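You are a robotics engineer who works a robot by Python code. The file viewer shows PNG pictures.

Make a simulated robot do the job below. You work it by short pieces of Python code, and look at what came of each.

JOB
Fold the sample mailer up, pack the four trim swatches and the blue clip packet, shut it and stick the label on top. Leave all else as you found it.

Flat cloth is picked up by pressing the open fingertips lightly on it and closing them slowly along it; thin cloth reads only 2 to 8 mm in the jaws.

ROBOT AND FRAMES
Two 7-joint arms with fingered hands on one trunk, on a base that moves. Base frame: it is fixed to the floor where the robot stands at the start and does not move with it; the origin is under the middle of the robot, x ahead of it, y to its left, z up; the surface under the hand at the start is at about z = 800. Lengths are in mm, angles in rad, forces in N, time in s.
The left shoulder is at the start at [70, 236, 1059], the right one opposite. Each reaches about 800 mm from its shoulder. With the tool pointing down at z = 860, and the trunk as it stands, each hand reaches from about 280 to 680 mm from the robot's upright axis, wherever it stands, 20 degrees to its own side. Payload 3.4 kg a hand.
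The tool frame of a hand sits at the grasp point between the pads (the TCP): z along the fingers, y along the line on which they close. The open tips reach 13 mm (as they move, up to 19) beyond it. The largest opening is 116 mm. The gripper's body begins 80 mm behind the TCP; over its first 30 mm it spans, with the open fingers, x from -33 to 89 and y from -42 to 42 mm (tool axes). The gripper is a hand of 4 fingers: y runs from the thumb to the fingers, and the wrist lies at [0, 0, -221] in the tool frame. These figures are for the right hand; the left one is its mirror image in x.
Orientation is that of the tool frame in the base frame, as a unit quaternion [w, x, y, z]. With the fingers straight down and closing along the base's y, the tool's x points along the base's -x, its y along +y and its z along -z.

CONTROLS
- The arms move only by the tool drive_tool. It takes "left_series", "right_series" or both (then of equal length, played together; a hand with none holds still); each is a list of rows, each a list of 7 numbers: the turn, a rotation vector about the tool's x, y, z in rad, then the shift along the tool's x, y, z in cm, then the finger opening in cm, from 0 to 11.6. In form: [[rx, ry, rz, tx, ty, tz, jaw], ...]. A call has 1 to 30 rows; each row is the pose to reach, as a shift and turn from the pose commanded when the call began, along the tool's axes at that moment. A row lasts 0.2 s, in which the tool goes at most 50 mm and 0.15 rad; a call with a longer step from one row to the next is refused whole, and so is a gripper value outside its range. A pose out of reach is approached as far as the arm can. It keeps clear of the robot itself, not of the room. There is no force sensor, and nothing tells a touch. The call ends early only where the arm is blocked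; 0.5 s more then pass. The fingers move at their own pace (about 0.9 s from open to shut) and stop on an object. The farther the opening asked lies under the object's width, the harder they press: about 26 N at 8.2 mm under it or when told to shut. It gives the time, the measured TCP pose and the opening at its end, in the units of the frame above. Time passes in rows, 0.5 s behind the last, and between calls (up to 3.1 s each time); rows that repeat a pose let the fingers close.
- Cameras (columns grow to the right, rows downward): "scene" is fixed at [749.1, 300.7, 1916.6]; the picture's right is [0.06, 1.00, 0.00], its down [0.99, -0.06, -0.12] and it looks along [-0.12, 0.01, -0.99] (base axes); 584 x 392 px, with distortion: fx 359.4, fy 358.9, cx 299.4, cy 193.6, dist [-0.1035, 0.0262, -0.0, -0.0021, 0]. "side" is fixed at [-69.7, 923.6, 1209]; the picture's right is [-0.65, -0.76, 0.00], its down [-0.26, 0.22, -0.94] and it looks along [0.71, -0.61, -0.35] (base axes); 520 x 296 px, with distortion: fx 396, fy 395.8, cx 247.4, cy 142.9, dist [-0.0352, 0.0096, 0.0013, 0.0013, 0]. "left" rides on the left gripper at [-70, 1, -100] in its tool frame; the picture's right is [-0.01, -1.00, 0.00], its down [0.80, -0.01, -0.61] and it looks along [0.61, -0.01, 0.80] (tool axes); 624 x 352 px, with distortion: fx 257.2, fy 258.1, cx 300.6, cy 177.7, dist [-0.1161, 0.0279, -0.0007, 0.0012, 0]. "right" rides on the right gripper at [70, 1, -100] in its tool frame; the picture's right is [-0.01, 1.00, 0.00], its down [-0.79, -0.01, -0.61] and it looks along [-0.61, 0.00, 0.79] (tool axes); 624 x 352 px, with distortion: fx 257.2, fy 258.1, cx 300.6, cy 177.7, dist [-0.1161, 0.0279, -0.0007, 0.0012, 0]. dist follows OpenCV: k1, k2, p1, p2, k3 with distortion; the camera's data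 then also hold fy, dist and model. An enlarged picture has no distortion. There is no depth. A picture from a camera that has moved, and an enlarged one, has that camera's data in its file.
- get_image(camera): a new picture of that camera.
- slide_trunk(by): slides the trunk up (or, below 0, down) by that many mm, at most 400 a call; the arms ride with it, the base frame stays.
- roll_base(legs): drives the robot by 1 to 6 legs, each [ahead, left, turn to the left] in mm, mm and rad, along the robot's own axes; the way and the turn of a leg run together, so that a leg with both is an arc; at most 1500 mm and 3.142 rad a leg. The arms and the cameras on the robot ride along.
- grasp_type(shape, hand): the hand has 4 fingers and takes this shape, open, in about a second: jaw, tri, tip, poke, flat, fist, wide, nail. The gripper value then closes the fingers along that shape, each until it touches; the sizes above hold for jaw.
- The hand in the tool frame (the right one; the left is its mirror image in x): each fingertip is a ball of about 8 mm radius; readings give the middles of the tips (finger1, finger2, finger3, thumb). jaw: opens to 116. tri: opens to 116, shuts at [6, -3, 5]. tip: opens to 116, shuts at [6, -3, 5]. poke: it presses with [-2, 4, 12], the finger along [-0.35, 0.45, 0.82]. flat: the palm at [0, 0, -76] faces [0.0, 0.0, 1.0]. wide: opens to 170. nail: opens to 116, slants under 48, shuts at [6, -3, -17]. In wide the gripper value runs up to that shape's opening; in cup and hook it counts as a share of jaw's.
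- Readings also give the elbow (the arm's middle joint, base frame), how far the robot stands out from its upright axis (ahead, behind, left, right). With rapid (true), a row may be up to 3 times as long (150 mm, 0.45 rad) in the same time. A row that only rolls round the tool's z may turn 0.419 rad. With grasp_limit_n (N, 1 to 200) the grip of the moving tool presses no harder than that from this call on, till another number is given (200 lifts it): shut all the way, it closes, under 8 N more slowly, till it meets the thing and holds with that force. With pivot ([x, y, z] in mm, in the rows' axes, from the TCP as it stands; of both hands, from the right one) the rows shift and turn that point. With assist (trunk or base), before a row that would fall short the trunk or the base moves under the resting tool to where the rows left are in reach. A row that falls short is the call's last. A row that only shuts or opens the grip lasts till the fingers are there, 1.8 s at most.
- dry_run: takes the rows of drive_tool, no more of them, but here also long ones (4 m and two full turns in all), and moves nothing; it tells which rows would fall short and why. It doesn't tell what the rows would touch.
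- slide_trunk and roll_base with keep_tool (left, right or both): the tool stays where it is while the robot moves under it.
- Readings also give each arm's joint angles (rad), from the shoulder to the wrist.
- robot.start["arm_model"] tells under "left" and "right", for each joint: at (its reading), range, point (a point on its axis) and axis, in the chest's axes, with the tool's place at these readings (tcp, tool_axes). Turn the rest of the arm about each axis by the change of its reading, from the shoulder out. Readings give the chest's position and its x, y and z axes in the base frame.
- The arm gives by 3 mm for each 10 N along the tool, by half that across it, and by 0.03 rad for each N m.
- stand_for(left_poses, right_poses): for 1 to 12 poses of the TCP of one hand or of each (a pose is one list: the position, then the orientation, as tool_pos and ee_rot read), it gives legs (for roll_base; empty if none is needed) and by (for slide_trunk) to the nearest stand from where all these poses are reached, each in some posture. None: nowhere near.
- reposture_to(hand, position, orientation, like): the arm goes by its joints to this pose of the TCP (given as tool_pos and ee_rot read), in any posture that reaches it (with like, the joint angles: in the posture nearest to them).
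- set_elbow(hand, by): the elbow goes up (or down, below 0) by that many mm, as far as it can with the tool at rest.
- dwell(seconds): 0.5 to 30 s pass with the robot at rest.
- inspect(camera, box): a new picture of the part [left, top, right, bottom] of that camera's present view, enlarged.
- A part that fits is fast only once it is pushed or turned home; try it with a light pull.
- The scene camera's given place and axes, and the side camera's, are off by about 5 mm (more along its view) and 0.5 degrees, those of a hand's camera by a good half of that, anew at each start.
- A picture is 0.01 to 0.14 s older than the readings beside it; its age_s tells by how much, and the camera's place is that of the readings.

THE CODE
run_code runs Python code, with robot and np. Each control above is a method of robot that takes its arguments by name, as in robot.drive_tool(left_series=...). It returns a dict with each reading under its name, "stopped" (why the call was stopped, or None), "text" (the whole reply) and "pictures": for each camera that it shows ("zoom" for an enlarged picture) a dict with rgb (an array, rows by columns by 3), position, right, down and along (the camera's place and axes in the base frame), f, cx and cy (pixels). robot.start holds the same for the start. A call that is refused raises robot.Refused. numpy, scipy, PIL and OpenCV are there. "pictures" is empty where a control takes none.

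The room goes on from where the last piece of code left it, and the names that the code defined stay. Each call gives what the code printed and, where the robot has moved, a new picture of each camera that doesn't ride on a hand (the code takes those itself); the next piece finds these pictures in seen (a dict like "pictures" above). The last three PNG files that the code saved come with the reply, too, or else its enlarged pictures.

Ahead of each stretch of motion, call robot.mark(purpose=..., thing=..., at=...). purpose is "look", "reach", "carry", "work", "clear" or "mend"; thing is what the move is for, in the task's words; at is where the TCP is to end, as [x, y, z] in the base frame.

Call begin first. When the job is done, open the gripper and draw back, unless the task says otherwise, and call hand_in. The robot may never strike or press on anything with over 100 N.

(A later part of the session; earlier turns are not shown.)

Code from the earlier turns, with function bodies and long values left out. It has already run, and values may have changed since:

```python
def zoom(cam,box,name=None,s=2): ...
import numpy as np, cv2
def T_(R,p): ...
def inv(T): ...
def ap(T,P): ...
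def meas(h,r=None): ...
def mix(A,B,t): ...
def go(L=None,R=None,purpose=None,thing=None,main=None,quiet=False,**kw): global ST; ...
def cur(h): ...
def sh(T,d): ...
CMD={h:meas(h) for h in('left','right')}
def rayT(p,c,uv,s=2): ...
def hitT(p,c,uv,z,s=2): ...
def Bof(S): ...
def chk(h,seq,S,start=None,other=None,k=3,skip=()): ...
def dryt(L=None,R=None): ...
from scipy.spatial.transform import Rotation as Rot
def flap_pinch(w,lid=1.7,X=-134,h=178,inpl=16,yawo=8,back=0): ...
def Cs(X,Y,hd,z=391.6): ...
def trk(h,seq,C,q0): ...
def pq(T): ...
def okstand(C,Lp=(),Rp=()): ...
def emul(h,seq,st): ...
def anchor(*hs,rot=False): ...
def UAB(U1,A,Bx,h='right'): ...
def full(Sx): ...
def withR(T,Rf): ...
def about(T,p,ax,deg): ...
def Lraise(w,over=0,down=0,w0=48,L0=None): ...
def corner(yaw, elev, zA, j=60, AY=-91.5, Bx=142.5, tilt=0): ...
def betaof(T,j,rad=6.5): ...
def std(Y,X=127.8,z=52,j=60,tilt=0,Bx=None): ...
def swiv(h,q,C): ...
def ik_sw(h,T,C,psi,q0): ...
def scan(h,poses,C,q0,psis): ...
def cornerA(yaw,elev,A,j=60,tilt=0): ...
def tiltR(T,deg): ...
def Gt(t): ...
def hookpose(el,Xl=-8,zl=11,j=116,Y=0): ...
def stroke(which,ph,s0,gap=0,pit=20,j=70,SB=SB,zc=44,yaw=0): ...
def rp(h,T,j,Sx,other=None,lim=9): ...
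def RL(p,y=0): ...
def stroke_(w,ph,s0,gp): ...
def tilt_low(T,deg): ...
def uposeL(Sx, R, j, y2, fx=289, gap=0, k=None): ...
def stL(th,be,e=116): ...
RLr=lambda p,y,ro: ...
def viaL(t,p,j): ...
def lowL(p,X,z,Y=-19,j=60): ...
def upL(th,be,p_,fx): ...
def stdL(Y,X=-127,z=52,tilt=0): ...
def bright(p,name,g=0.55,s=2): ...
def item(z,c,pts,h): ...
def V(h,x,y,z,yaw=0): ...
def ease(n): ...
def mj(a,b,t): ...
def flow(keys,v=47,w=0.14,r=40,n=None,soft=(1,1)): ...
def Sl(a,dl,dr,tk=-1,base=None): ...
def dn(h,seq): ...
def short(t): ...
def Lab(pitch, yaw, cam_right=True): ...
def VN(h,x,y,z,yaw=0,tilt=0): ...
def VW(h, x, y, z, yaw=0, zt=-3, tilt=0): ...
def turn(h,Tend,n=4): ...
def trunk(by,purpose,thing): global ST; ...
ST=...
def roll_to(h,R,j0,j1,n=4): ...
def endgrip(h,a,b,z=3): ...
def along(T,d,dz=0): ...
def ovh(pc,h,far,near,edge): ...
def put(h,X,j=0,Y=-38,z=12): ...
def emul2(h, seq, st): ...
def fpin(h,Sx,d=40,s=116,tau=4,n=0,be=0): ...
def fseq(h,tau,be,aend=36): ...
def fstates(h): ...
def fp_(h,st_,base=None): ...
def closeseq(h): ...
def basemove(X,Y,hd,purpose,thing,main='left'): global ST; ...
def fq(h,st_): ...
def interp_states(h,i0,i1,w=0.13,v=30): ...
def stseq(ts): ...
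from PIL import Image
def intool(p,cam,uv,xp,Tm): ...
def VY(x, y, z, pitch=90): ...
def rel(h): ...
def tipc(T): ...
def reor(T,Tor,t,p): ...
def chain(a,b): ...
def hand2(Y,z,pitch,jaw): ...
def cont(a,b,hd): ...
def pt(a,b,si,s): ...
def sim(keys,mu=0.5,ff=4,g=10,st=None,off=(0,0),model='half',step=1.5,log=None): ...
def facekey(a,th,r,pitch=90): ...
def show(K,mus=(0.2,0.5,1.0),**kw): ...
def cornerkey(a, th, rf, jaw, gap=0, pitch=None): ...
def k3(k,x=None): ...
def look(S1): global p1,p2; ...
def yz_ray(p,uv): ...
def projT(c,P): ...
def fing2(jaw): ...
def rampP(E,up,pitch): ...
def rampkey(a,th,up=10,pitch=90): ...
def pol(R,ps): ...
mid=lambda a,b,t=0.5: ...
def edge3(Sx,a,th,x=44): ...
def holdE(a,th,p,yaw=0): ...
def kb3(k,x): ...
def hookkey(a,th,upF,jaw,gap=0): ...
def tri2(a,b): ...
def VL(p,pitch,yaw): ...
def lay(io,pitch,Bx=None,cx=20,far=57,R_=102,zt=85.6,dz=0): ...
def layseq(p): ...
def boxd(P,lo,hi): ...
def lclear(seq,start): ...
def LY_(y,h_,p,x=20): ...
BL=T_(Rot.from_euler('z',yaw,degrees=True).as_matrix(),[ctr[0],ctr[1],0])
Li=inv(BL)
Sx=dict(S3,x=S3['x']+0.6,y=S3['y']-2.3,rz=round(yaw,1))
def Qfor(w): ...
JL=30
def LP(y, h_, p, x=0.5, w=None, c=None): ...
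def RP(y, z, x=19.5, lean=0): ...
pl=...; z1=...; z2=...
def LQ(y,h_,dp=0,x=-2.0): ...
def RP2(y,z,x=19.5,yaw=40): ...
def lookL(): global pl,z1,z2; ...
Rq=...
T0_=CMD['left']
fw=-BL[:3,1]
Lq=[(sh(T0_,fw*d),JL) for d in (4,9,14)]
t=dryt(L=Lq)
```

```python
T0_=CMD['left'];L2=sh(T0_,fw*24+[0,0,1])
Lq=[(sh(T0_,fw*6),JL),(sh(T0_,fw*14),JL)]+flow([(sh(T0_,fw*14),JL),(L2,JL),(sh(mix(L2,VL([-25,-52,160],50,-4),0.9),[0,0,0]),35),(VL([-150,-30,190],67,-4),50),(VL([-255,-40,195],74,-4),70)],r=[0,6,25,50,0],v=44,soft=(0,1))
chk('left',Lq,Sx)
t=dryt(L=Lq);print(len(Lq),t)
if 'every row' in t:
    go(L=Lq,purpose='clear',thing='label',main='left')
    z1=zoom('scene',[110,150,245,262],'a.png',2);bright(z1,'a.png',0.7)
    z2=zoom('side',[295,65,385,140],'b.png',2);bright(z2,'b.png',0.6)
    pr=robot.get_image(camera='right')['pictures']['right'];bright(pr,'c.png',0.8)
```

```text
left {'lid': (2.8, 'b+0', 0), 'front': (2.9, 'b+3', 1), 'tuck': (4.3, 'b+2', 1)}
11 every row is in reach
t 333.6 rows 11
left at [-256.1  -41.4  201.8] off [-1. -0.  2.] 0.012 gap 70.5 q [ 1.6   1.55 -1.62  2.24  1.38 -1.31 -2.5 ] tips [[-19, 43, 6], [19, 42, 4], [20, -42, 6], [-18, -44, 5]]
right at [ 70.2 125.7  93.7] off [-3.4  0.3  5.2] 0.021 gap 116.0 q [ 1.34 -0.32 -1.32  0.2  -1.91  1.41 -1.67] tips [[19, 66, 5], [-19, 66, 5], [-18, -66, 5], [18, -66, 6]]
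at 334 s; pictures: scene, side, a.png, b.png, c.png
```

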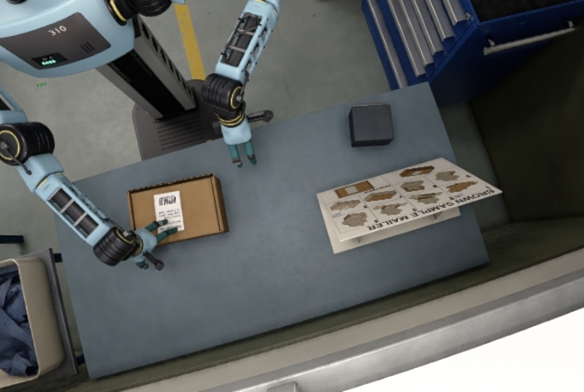

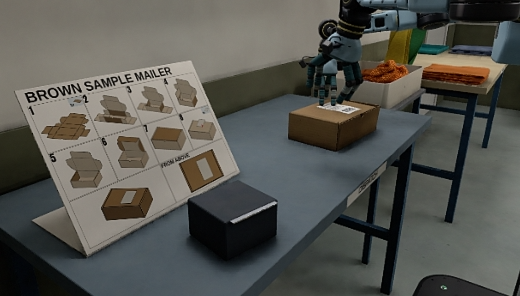

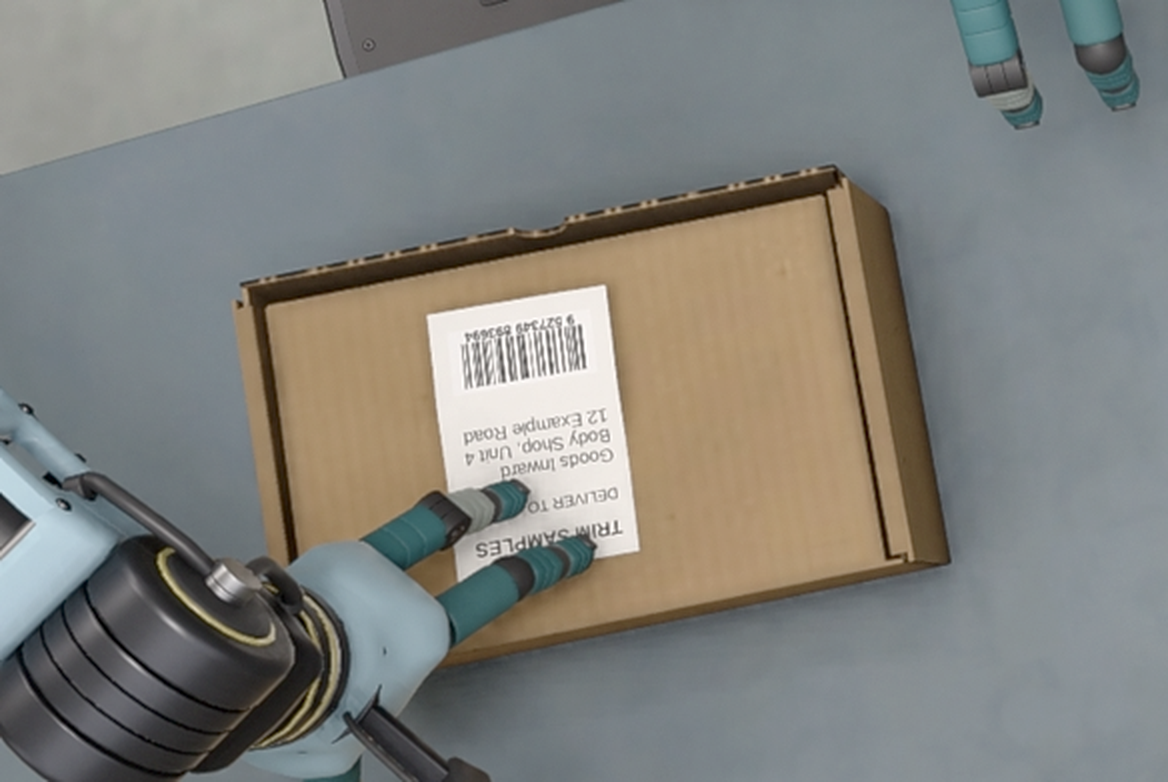

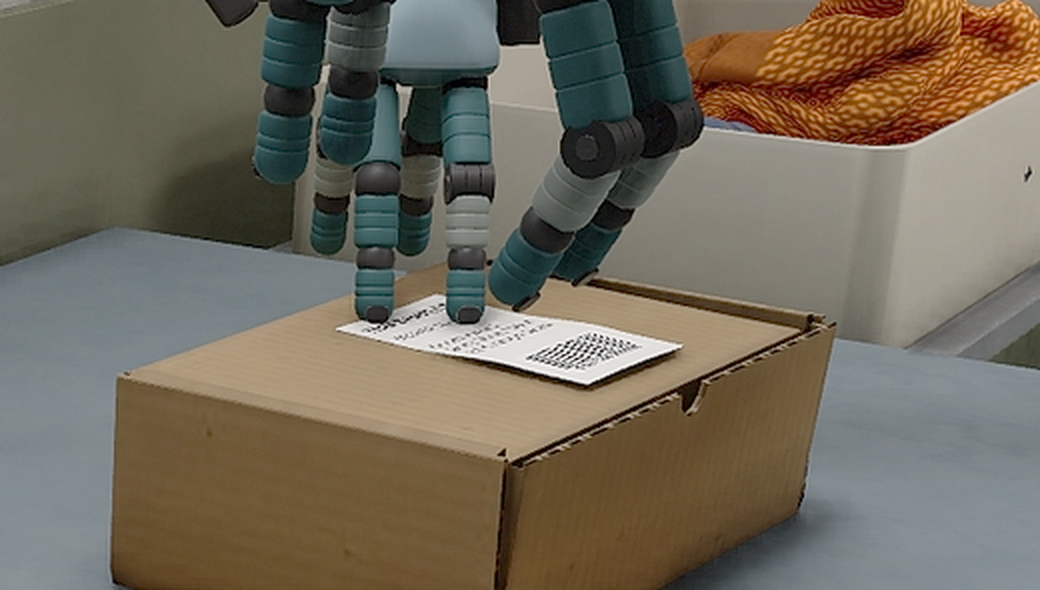

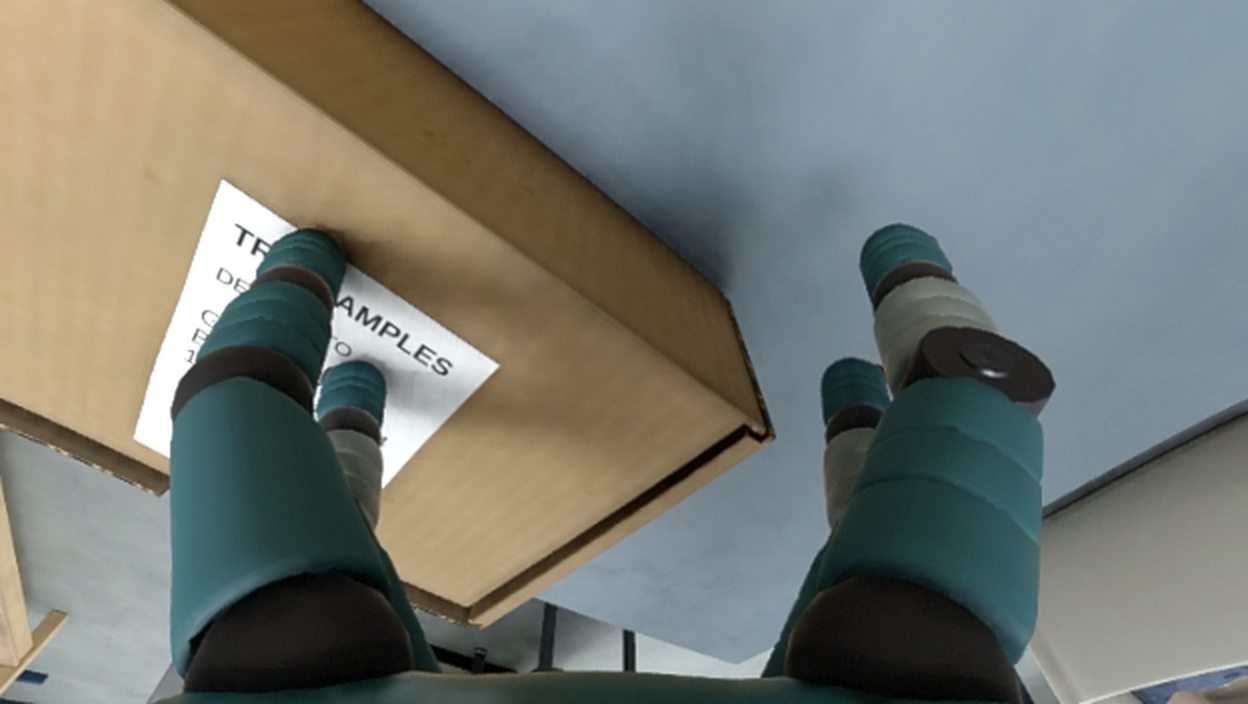

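```python
print('label',[np.round(ap(Li,hitT(z1,'scene',uv,86.5)),1).tolist() for uv in [(639,551),(606,285),(427,315)]])
TP=RP2(-20,82.5,x=17,yaw=-2)
Rq=flow([cur('right'),(RP2(38.5,99,x=20),116),(RP2(12,104,x=18.5,yaw=20),116),(RP2(-20,100,x=17,yaw=-2),116)],r=[0,6,20,0],v=30,w=0.14)
Rq+=[(RP2(-20,91,x=17,yaw=-2),116),(RP2(-20,85.5,x=17,yaw=-2),116),(TP,116),(TP,116),(TP,116)]
chk('right',Rq[1:],Sx,start=Rq[1]);print([round(float(ap(Li@T,[0,-66,5])[2]),1) for T,_ in Rq],[np.round(ap(Li@T,[0,-66,5])[:2]).tolist() for T,_ in Rq[:3]])
t=dryt(R=Rq);print(len(Rq),t)
```

```text
label [[-20.9, 54.2, 86.5], [-25.2, -59.5, 86.5], [51.1, -61.9, 86.5]]
right {'lid': (-9.5, 'b-0', 8), 'oR': (5.8, 'b+1', 8), 'sR': (5.8, 'b+1', 8), 'back': (9.7, 'c+0', 2), 'efR': (10.0, 'b+1', 8), 'iR': (11.5, 'c+0', 2), 'ebR': (11.7, 'c+0', 2), 'dR': (13.3, 'c+0', 2)}
[98.5, 101.1, 102.9, 103.3, 102.0, 100.6, 100.0, 91.0, 85.5, 82.5, 82.5, 82.5] [[20.0, 37.0], [19.0, 27.0], [18.0, 17.0]]
12 every row is in reach
at 334 s; pictures: scene, side
```

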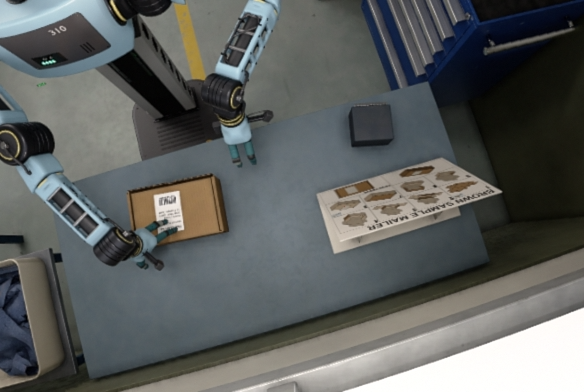

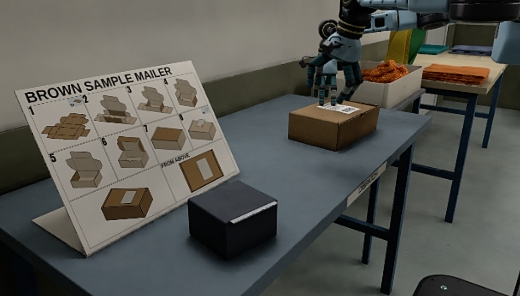

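```python
PX,PY=17,-23
TP=RP2(PY,82.5,x=PX,yaw=-1)
Tup=RP2(38.5,95,x=20)
Rq=[(Tup,116)]+flow([(Tup,116),(RP2(34,103,x=20,yaw=37),116),(RP2(PY+5,104,x=PX,yaw=2),116),(RP2(PY,97,x=PX,yaw=-1),116)],r=[0,8,8,0],v=30,w=0.14,soft=(0,0))
Rq+=[(RP2(PY,90,x=PX,yaw=-1),116),(RP2(PY,85,x=PX,yaw=-1),116),(TP,116),(TP,116),(TP,116)]
t=dryt(R=Rq);print(len(Rq),t)
if 'every row' in t:
    go(R=Rq,purpose='work',thing='label',main='right')
    z1=zoom('scene',[110,150,245,262],'a.png',2);bright(z1,'a.png',0.7)
    z2=zoom('side',[295,75,382,130],'b.png',2);bright(z2,'b.png',0.6)
    pr=robot.get_image(camera='right')['pictures']['right'];bright(pr,'c.png',0.8)
    Tr=meas('right');Tr=Tr[0] if isinstance(Tr,tuple) else Tr
    print(np.round(ap(Li@Tr,np.array(ST['right_fingertips'],float)),1))
```

```text
12 every row is in reach
t 336.1 rows 12
left at [-255.6  -41.1  201.7] off [-0.5  0.3  1.9] 0.011 gap 70.8 q [ 1.59  1.55 -1.62  2.24  1.38 -1.31 -2.5 ] tips [[-19, 43, 6], [19, 42, 4], [18, -43, 5], [-18, -44, 5]]
right at [76.  18.2 91.4] off [-1.4 -1.5  3.9] 0.016 gap 115.1 q [ 1.12  0.19 -1.32  1.37 -2.04  1.61 -0.36] tips [[19, 66, 5], [-19, 66, 5], [-18, -66, 4], [18, -66, 4]]
[[148.1  -8.   86.1]
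 [147.7 -45.8  85. ]
 [ 15.2 -42.7  88.1]
 [ 15.7  -6.3  88.3]]
at 336 s; pictures: scene, side, a.png, b.png, c.png
```

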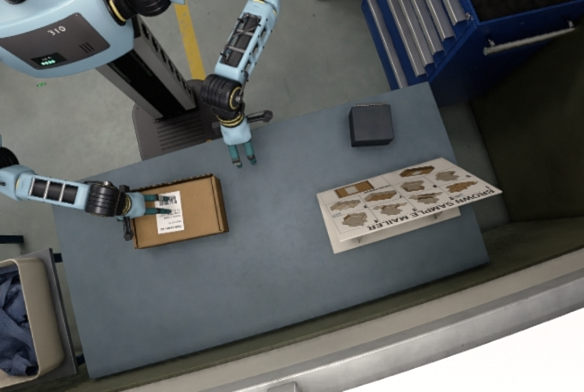

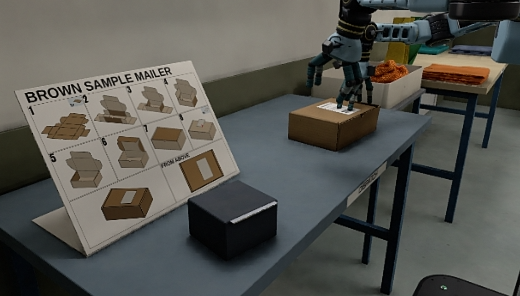

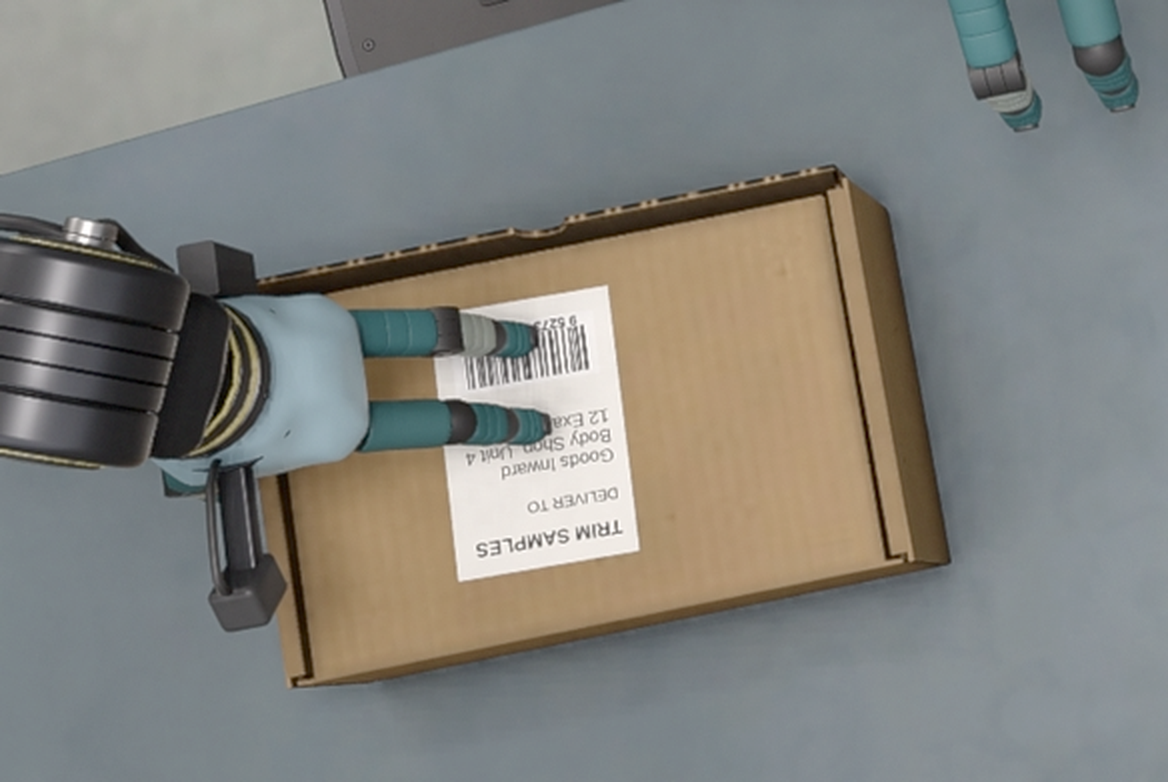

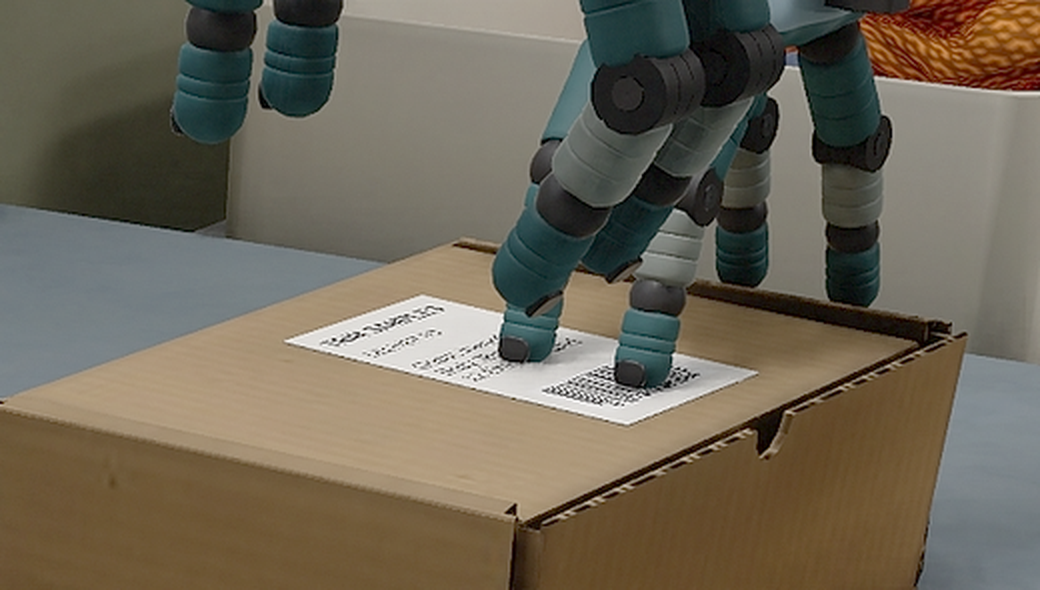

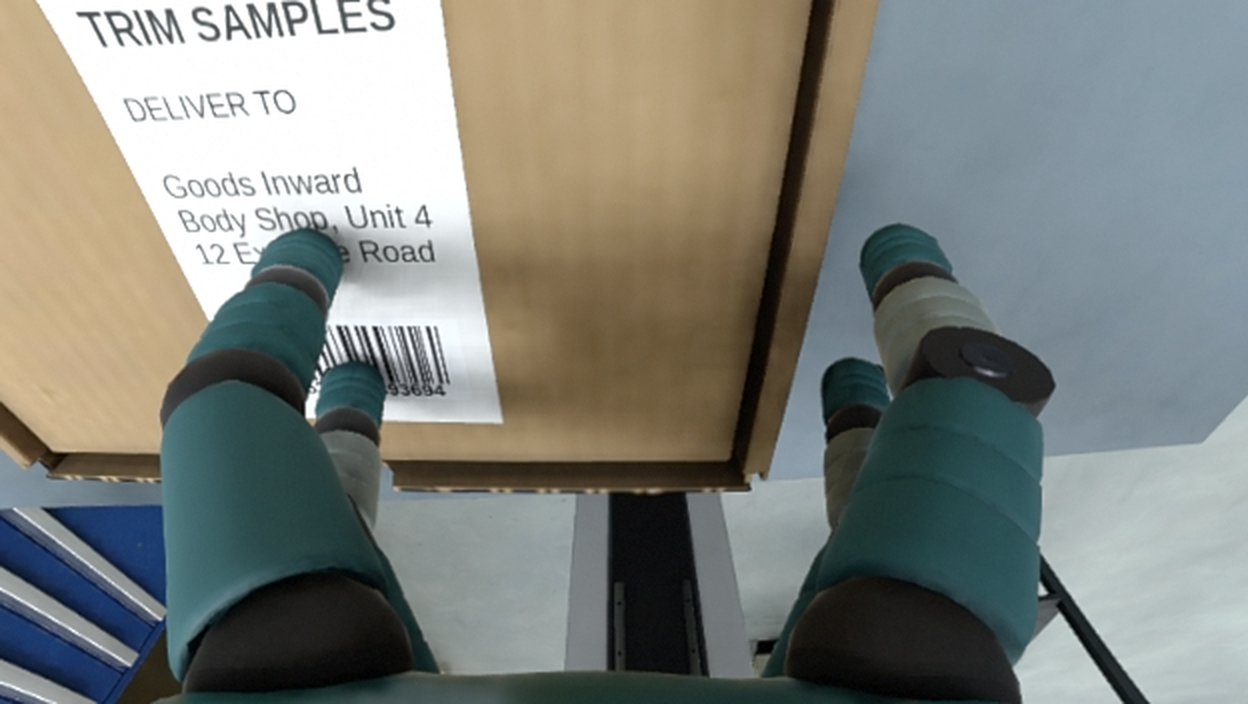

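```python
T0_=CMD['right'];Tu=sh(T0_,[0,0,10])
Rq=[(Tu,116)]+flow([(Tu,116),(sh(T0_,[4,0,55]),116),(sh(T0_,[190,-30,115]),116)],r=[0,30,0],v=42,soft=(0,1))
t=dryt(R=Rq);print(len(Rq),t)
if 'every row' in t:
    go(R=Rq,purpose='clear',thing='label',main='right')
    z1=zoom('scene',[115,160,245,262],'a.png',2);bright(z1,'a.png',0.7)
    z2=zoom('side',[285,90,385,158],'b.png',2);bright(z2,'b.png',0.6)
    pl=robot.get_image(camera='left')['pictures']['left'];bright(pl,'c.png',0.8)
```

```text
8 every row is in reach
t 338.4 rows 8
left at [-255.8  -40.1  200.9] off [-0.7  1.3  1.1] 0.011 gap 70.8 q [ 1.59  1.56 -1.62  2.24  1.37 -1.31 -2.5 ] tips [[-19, 43, 6], [19, 42, 4], [18, -43, 5], [-18, -44, 5]]
right at [267.2 -10.  202.2] off [-0.2  0.3 -0.3] 0.007 gap 116.0 q [ 1.2   0.84 -1.13  1.91 -1.76  1.79 -0.48] tips [[19, 66, 5], [-19, 66, 5], [-19, -66, 5], [19, -66, 6]]
at 338 s; pictures: scene, side, a.png, b.png, c.png
```

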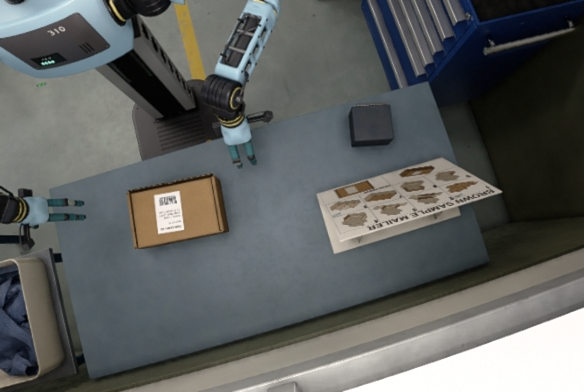

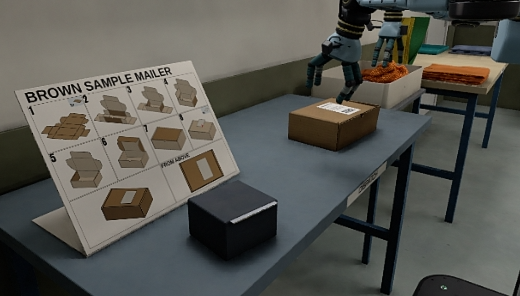

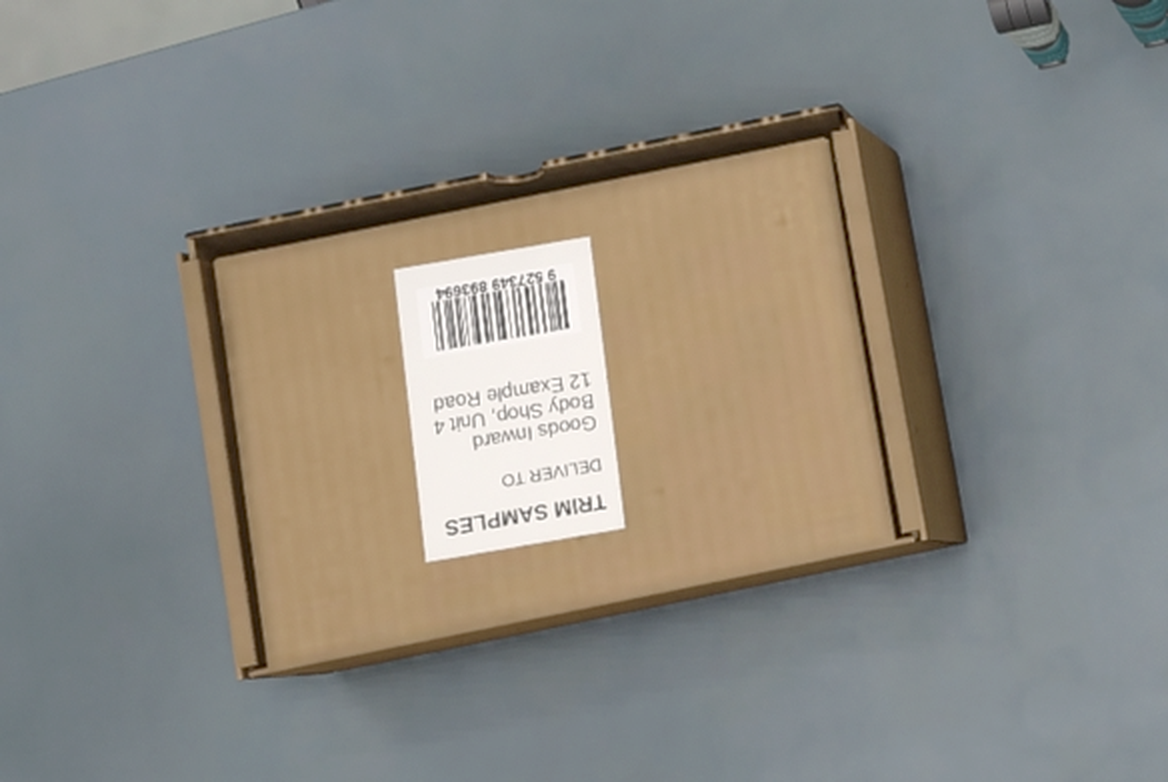

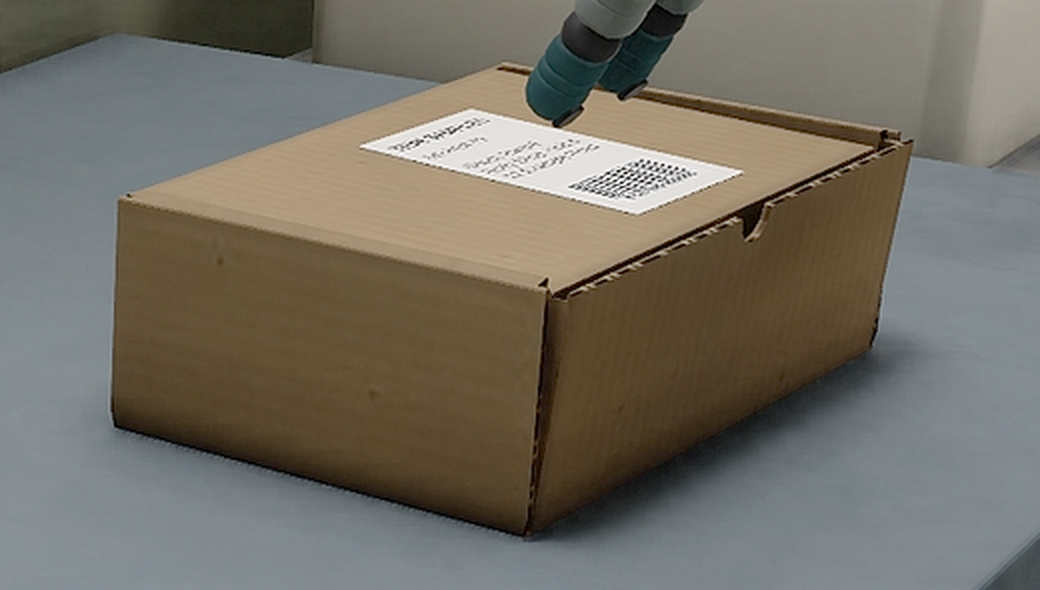

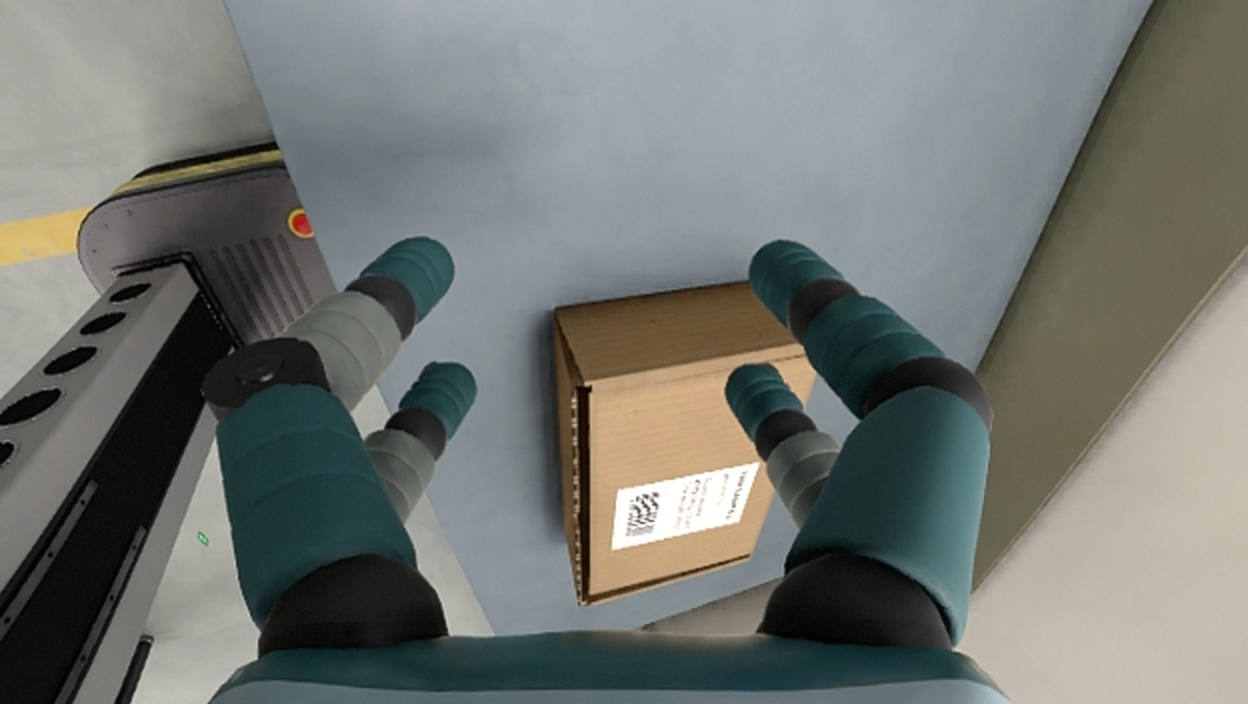

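```python
cs=np.array([hitT(z1,'scene',uv,84.5) for uv in [(215,258),(828,137),(899,540),(267,668)]])
ctr=cs.mean(0);ex=(cs[0]-cs[1])+(cs[3]-cs[2]);yaw=np.degrees(np.arctan2(ex[1],ex[0]))
Lf=inv(T_(Rot.from_euler('z',yaw,degrees=True).as_matrix(),[ctr[0],ctr[1],0]))
lc=np.array([ap(Lf,hitT(z1,'scene',uv,84.5)) for uv in [(394,269),(591,237),(625,528),(426,562)]])
print('label centre',lc.mean(0).round(1),'skew',np.degrees(np.arctan2((lc[0]-lc[1])[1],(lc[0]-lc[1])[0])).round(1))
print('front wall top',ap(Lf,hitT(z1,'scene',(400,192),84.5)).round(1))
now={c:robot.get_image(camera=c)['pictures'][c]['rgb'] for c in ('scene','side')}
st0=robot.start['pictures']
for c,n_ in (('scene','a.png'),('side','b.png')):
    im=Image.fromarray(np.hstack([st0[c]['rgb'],now[c]]).astype(np.uint8));im=im.resize((int(im.width*1.4),int(im.height*1.4)));im.save(n_)
```

```text
label centre [16.5 -3.6 84.5] skew -2.0
front wall top [ 45.5 -90.9  84.5]
at 338 s; pictures: a.png, b.png
```

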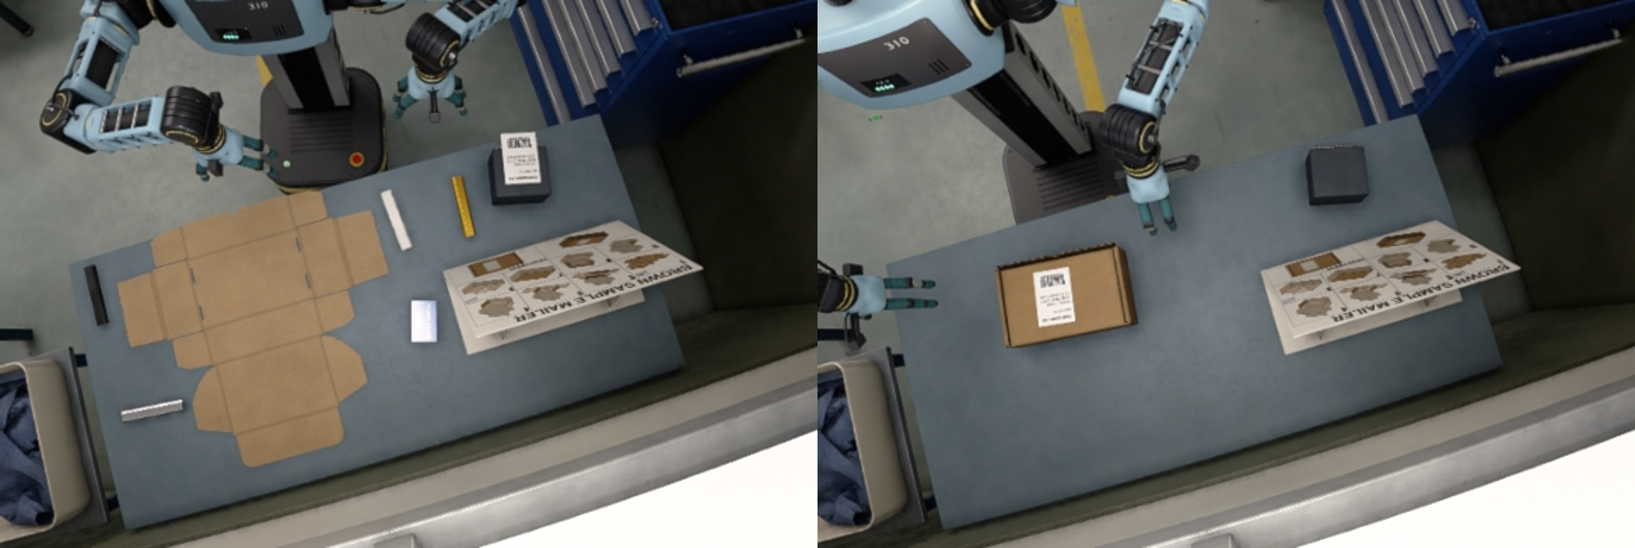

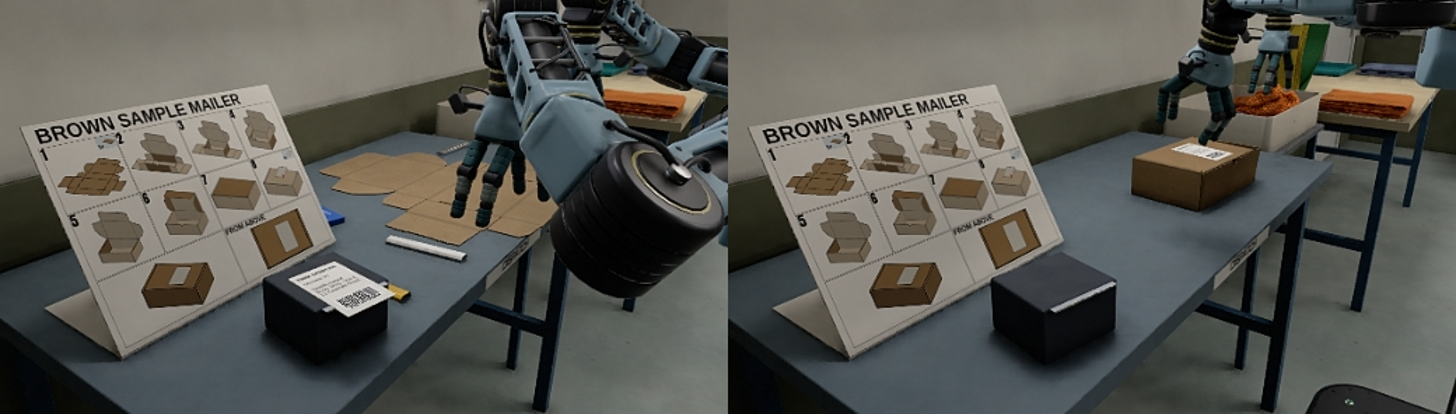

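```python
from PIL import Image
a=robot.get_image(camera="scene")
b=robot.get_image(camera="side")
pa=a["pictures"]["scene"]["rgb"]; pb=b["pictures"]["side"]["rgb"]
Image.fromarray(np.asarray(pa).astype(np.uint8)).resize((1168,784),Image.LANCZOS).save("final_scene.png")
Image.fromarray(np.asarray(pb).astype(np.uint8)).resize((1040,592),Image.LANCZOS).save("final_side.png")
print(b["text"][:1500])
```

```text
taken
at 338 s; pictures: final_scene.png, final_side.png
```

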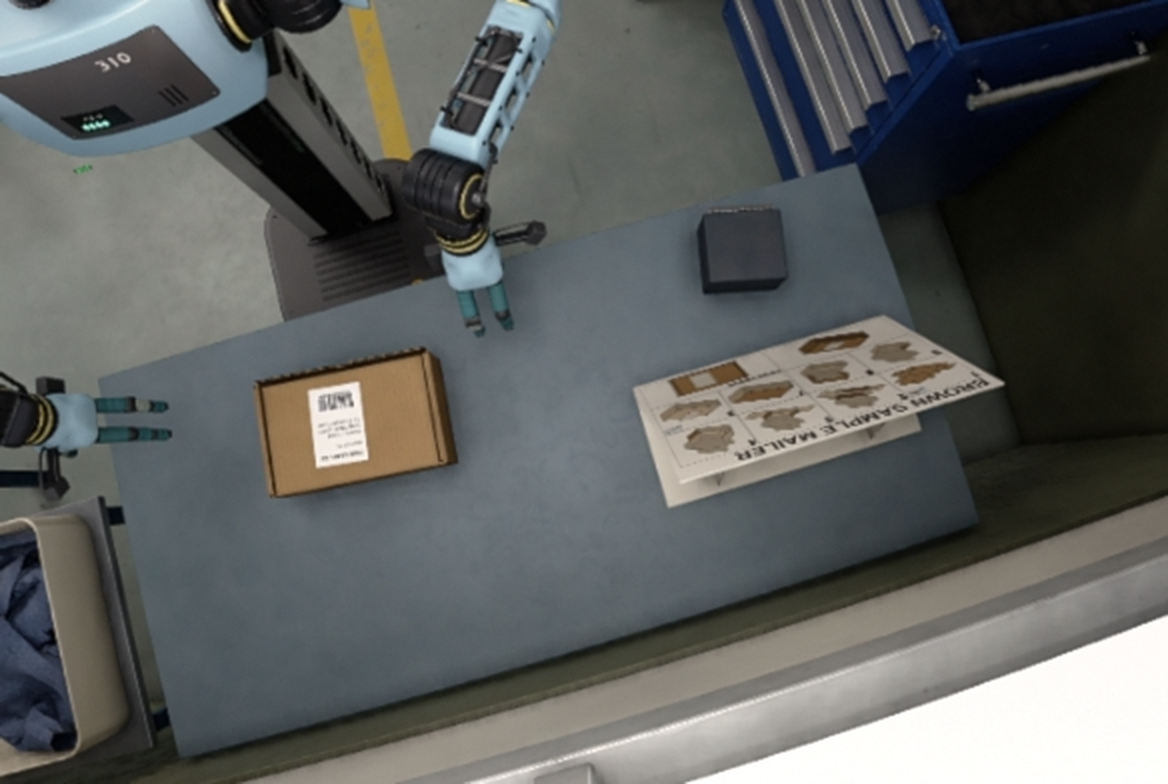

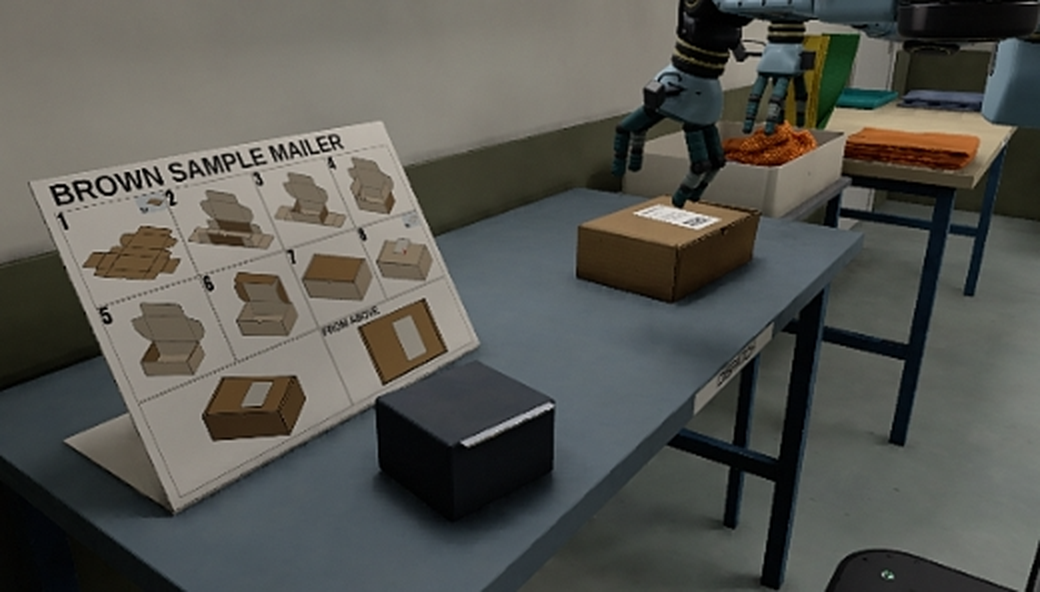

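Request:
hand_in()

```text
Handed in.
```

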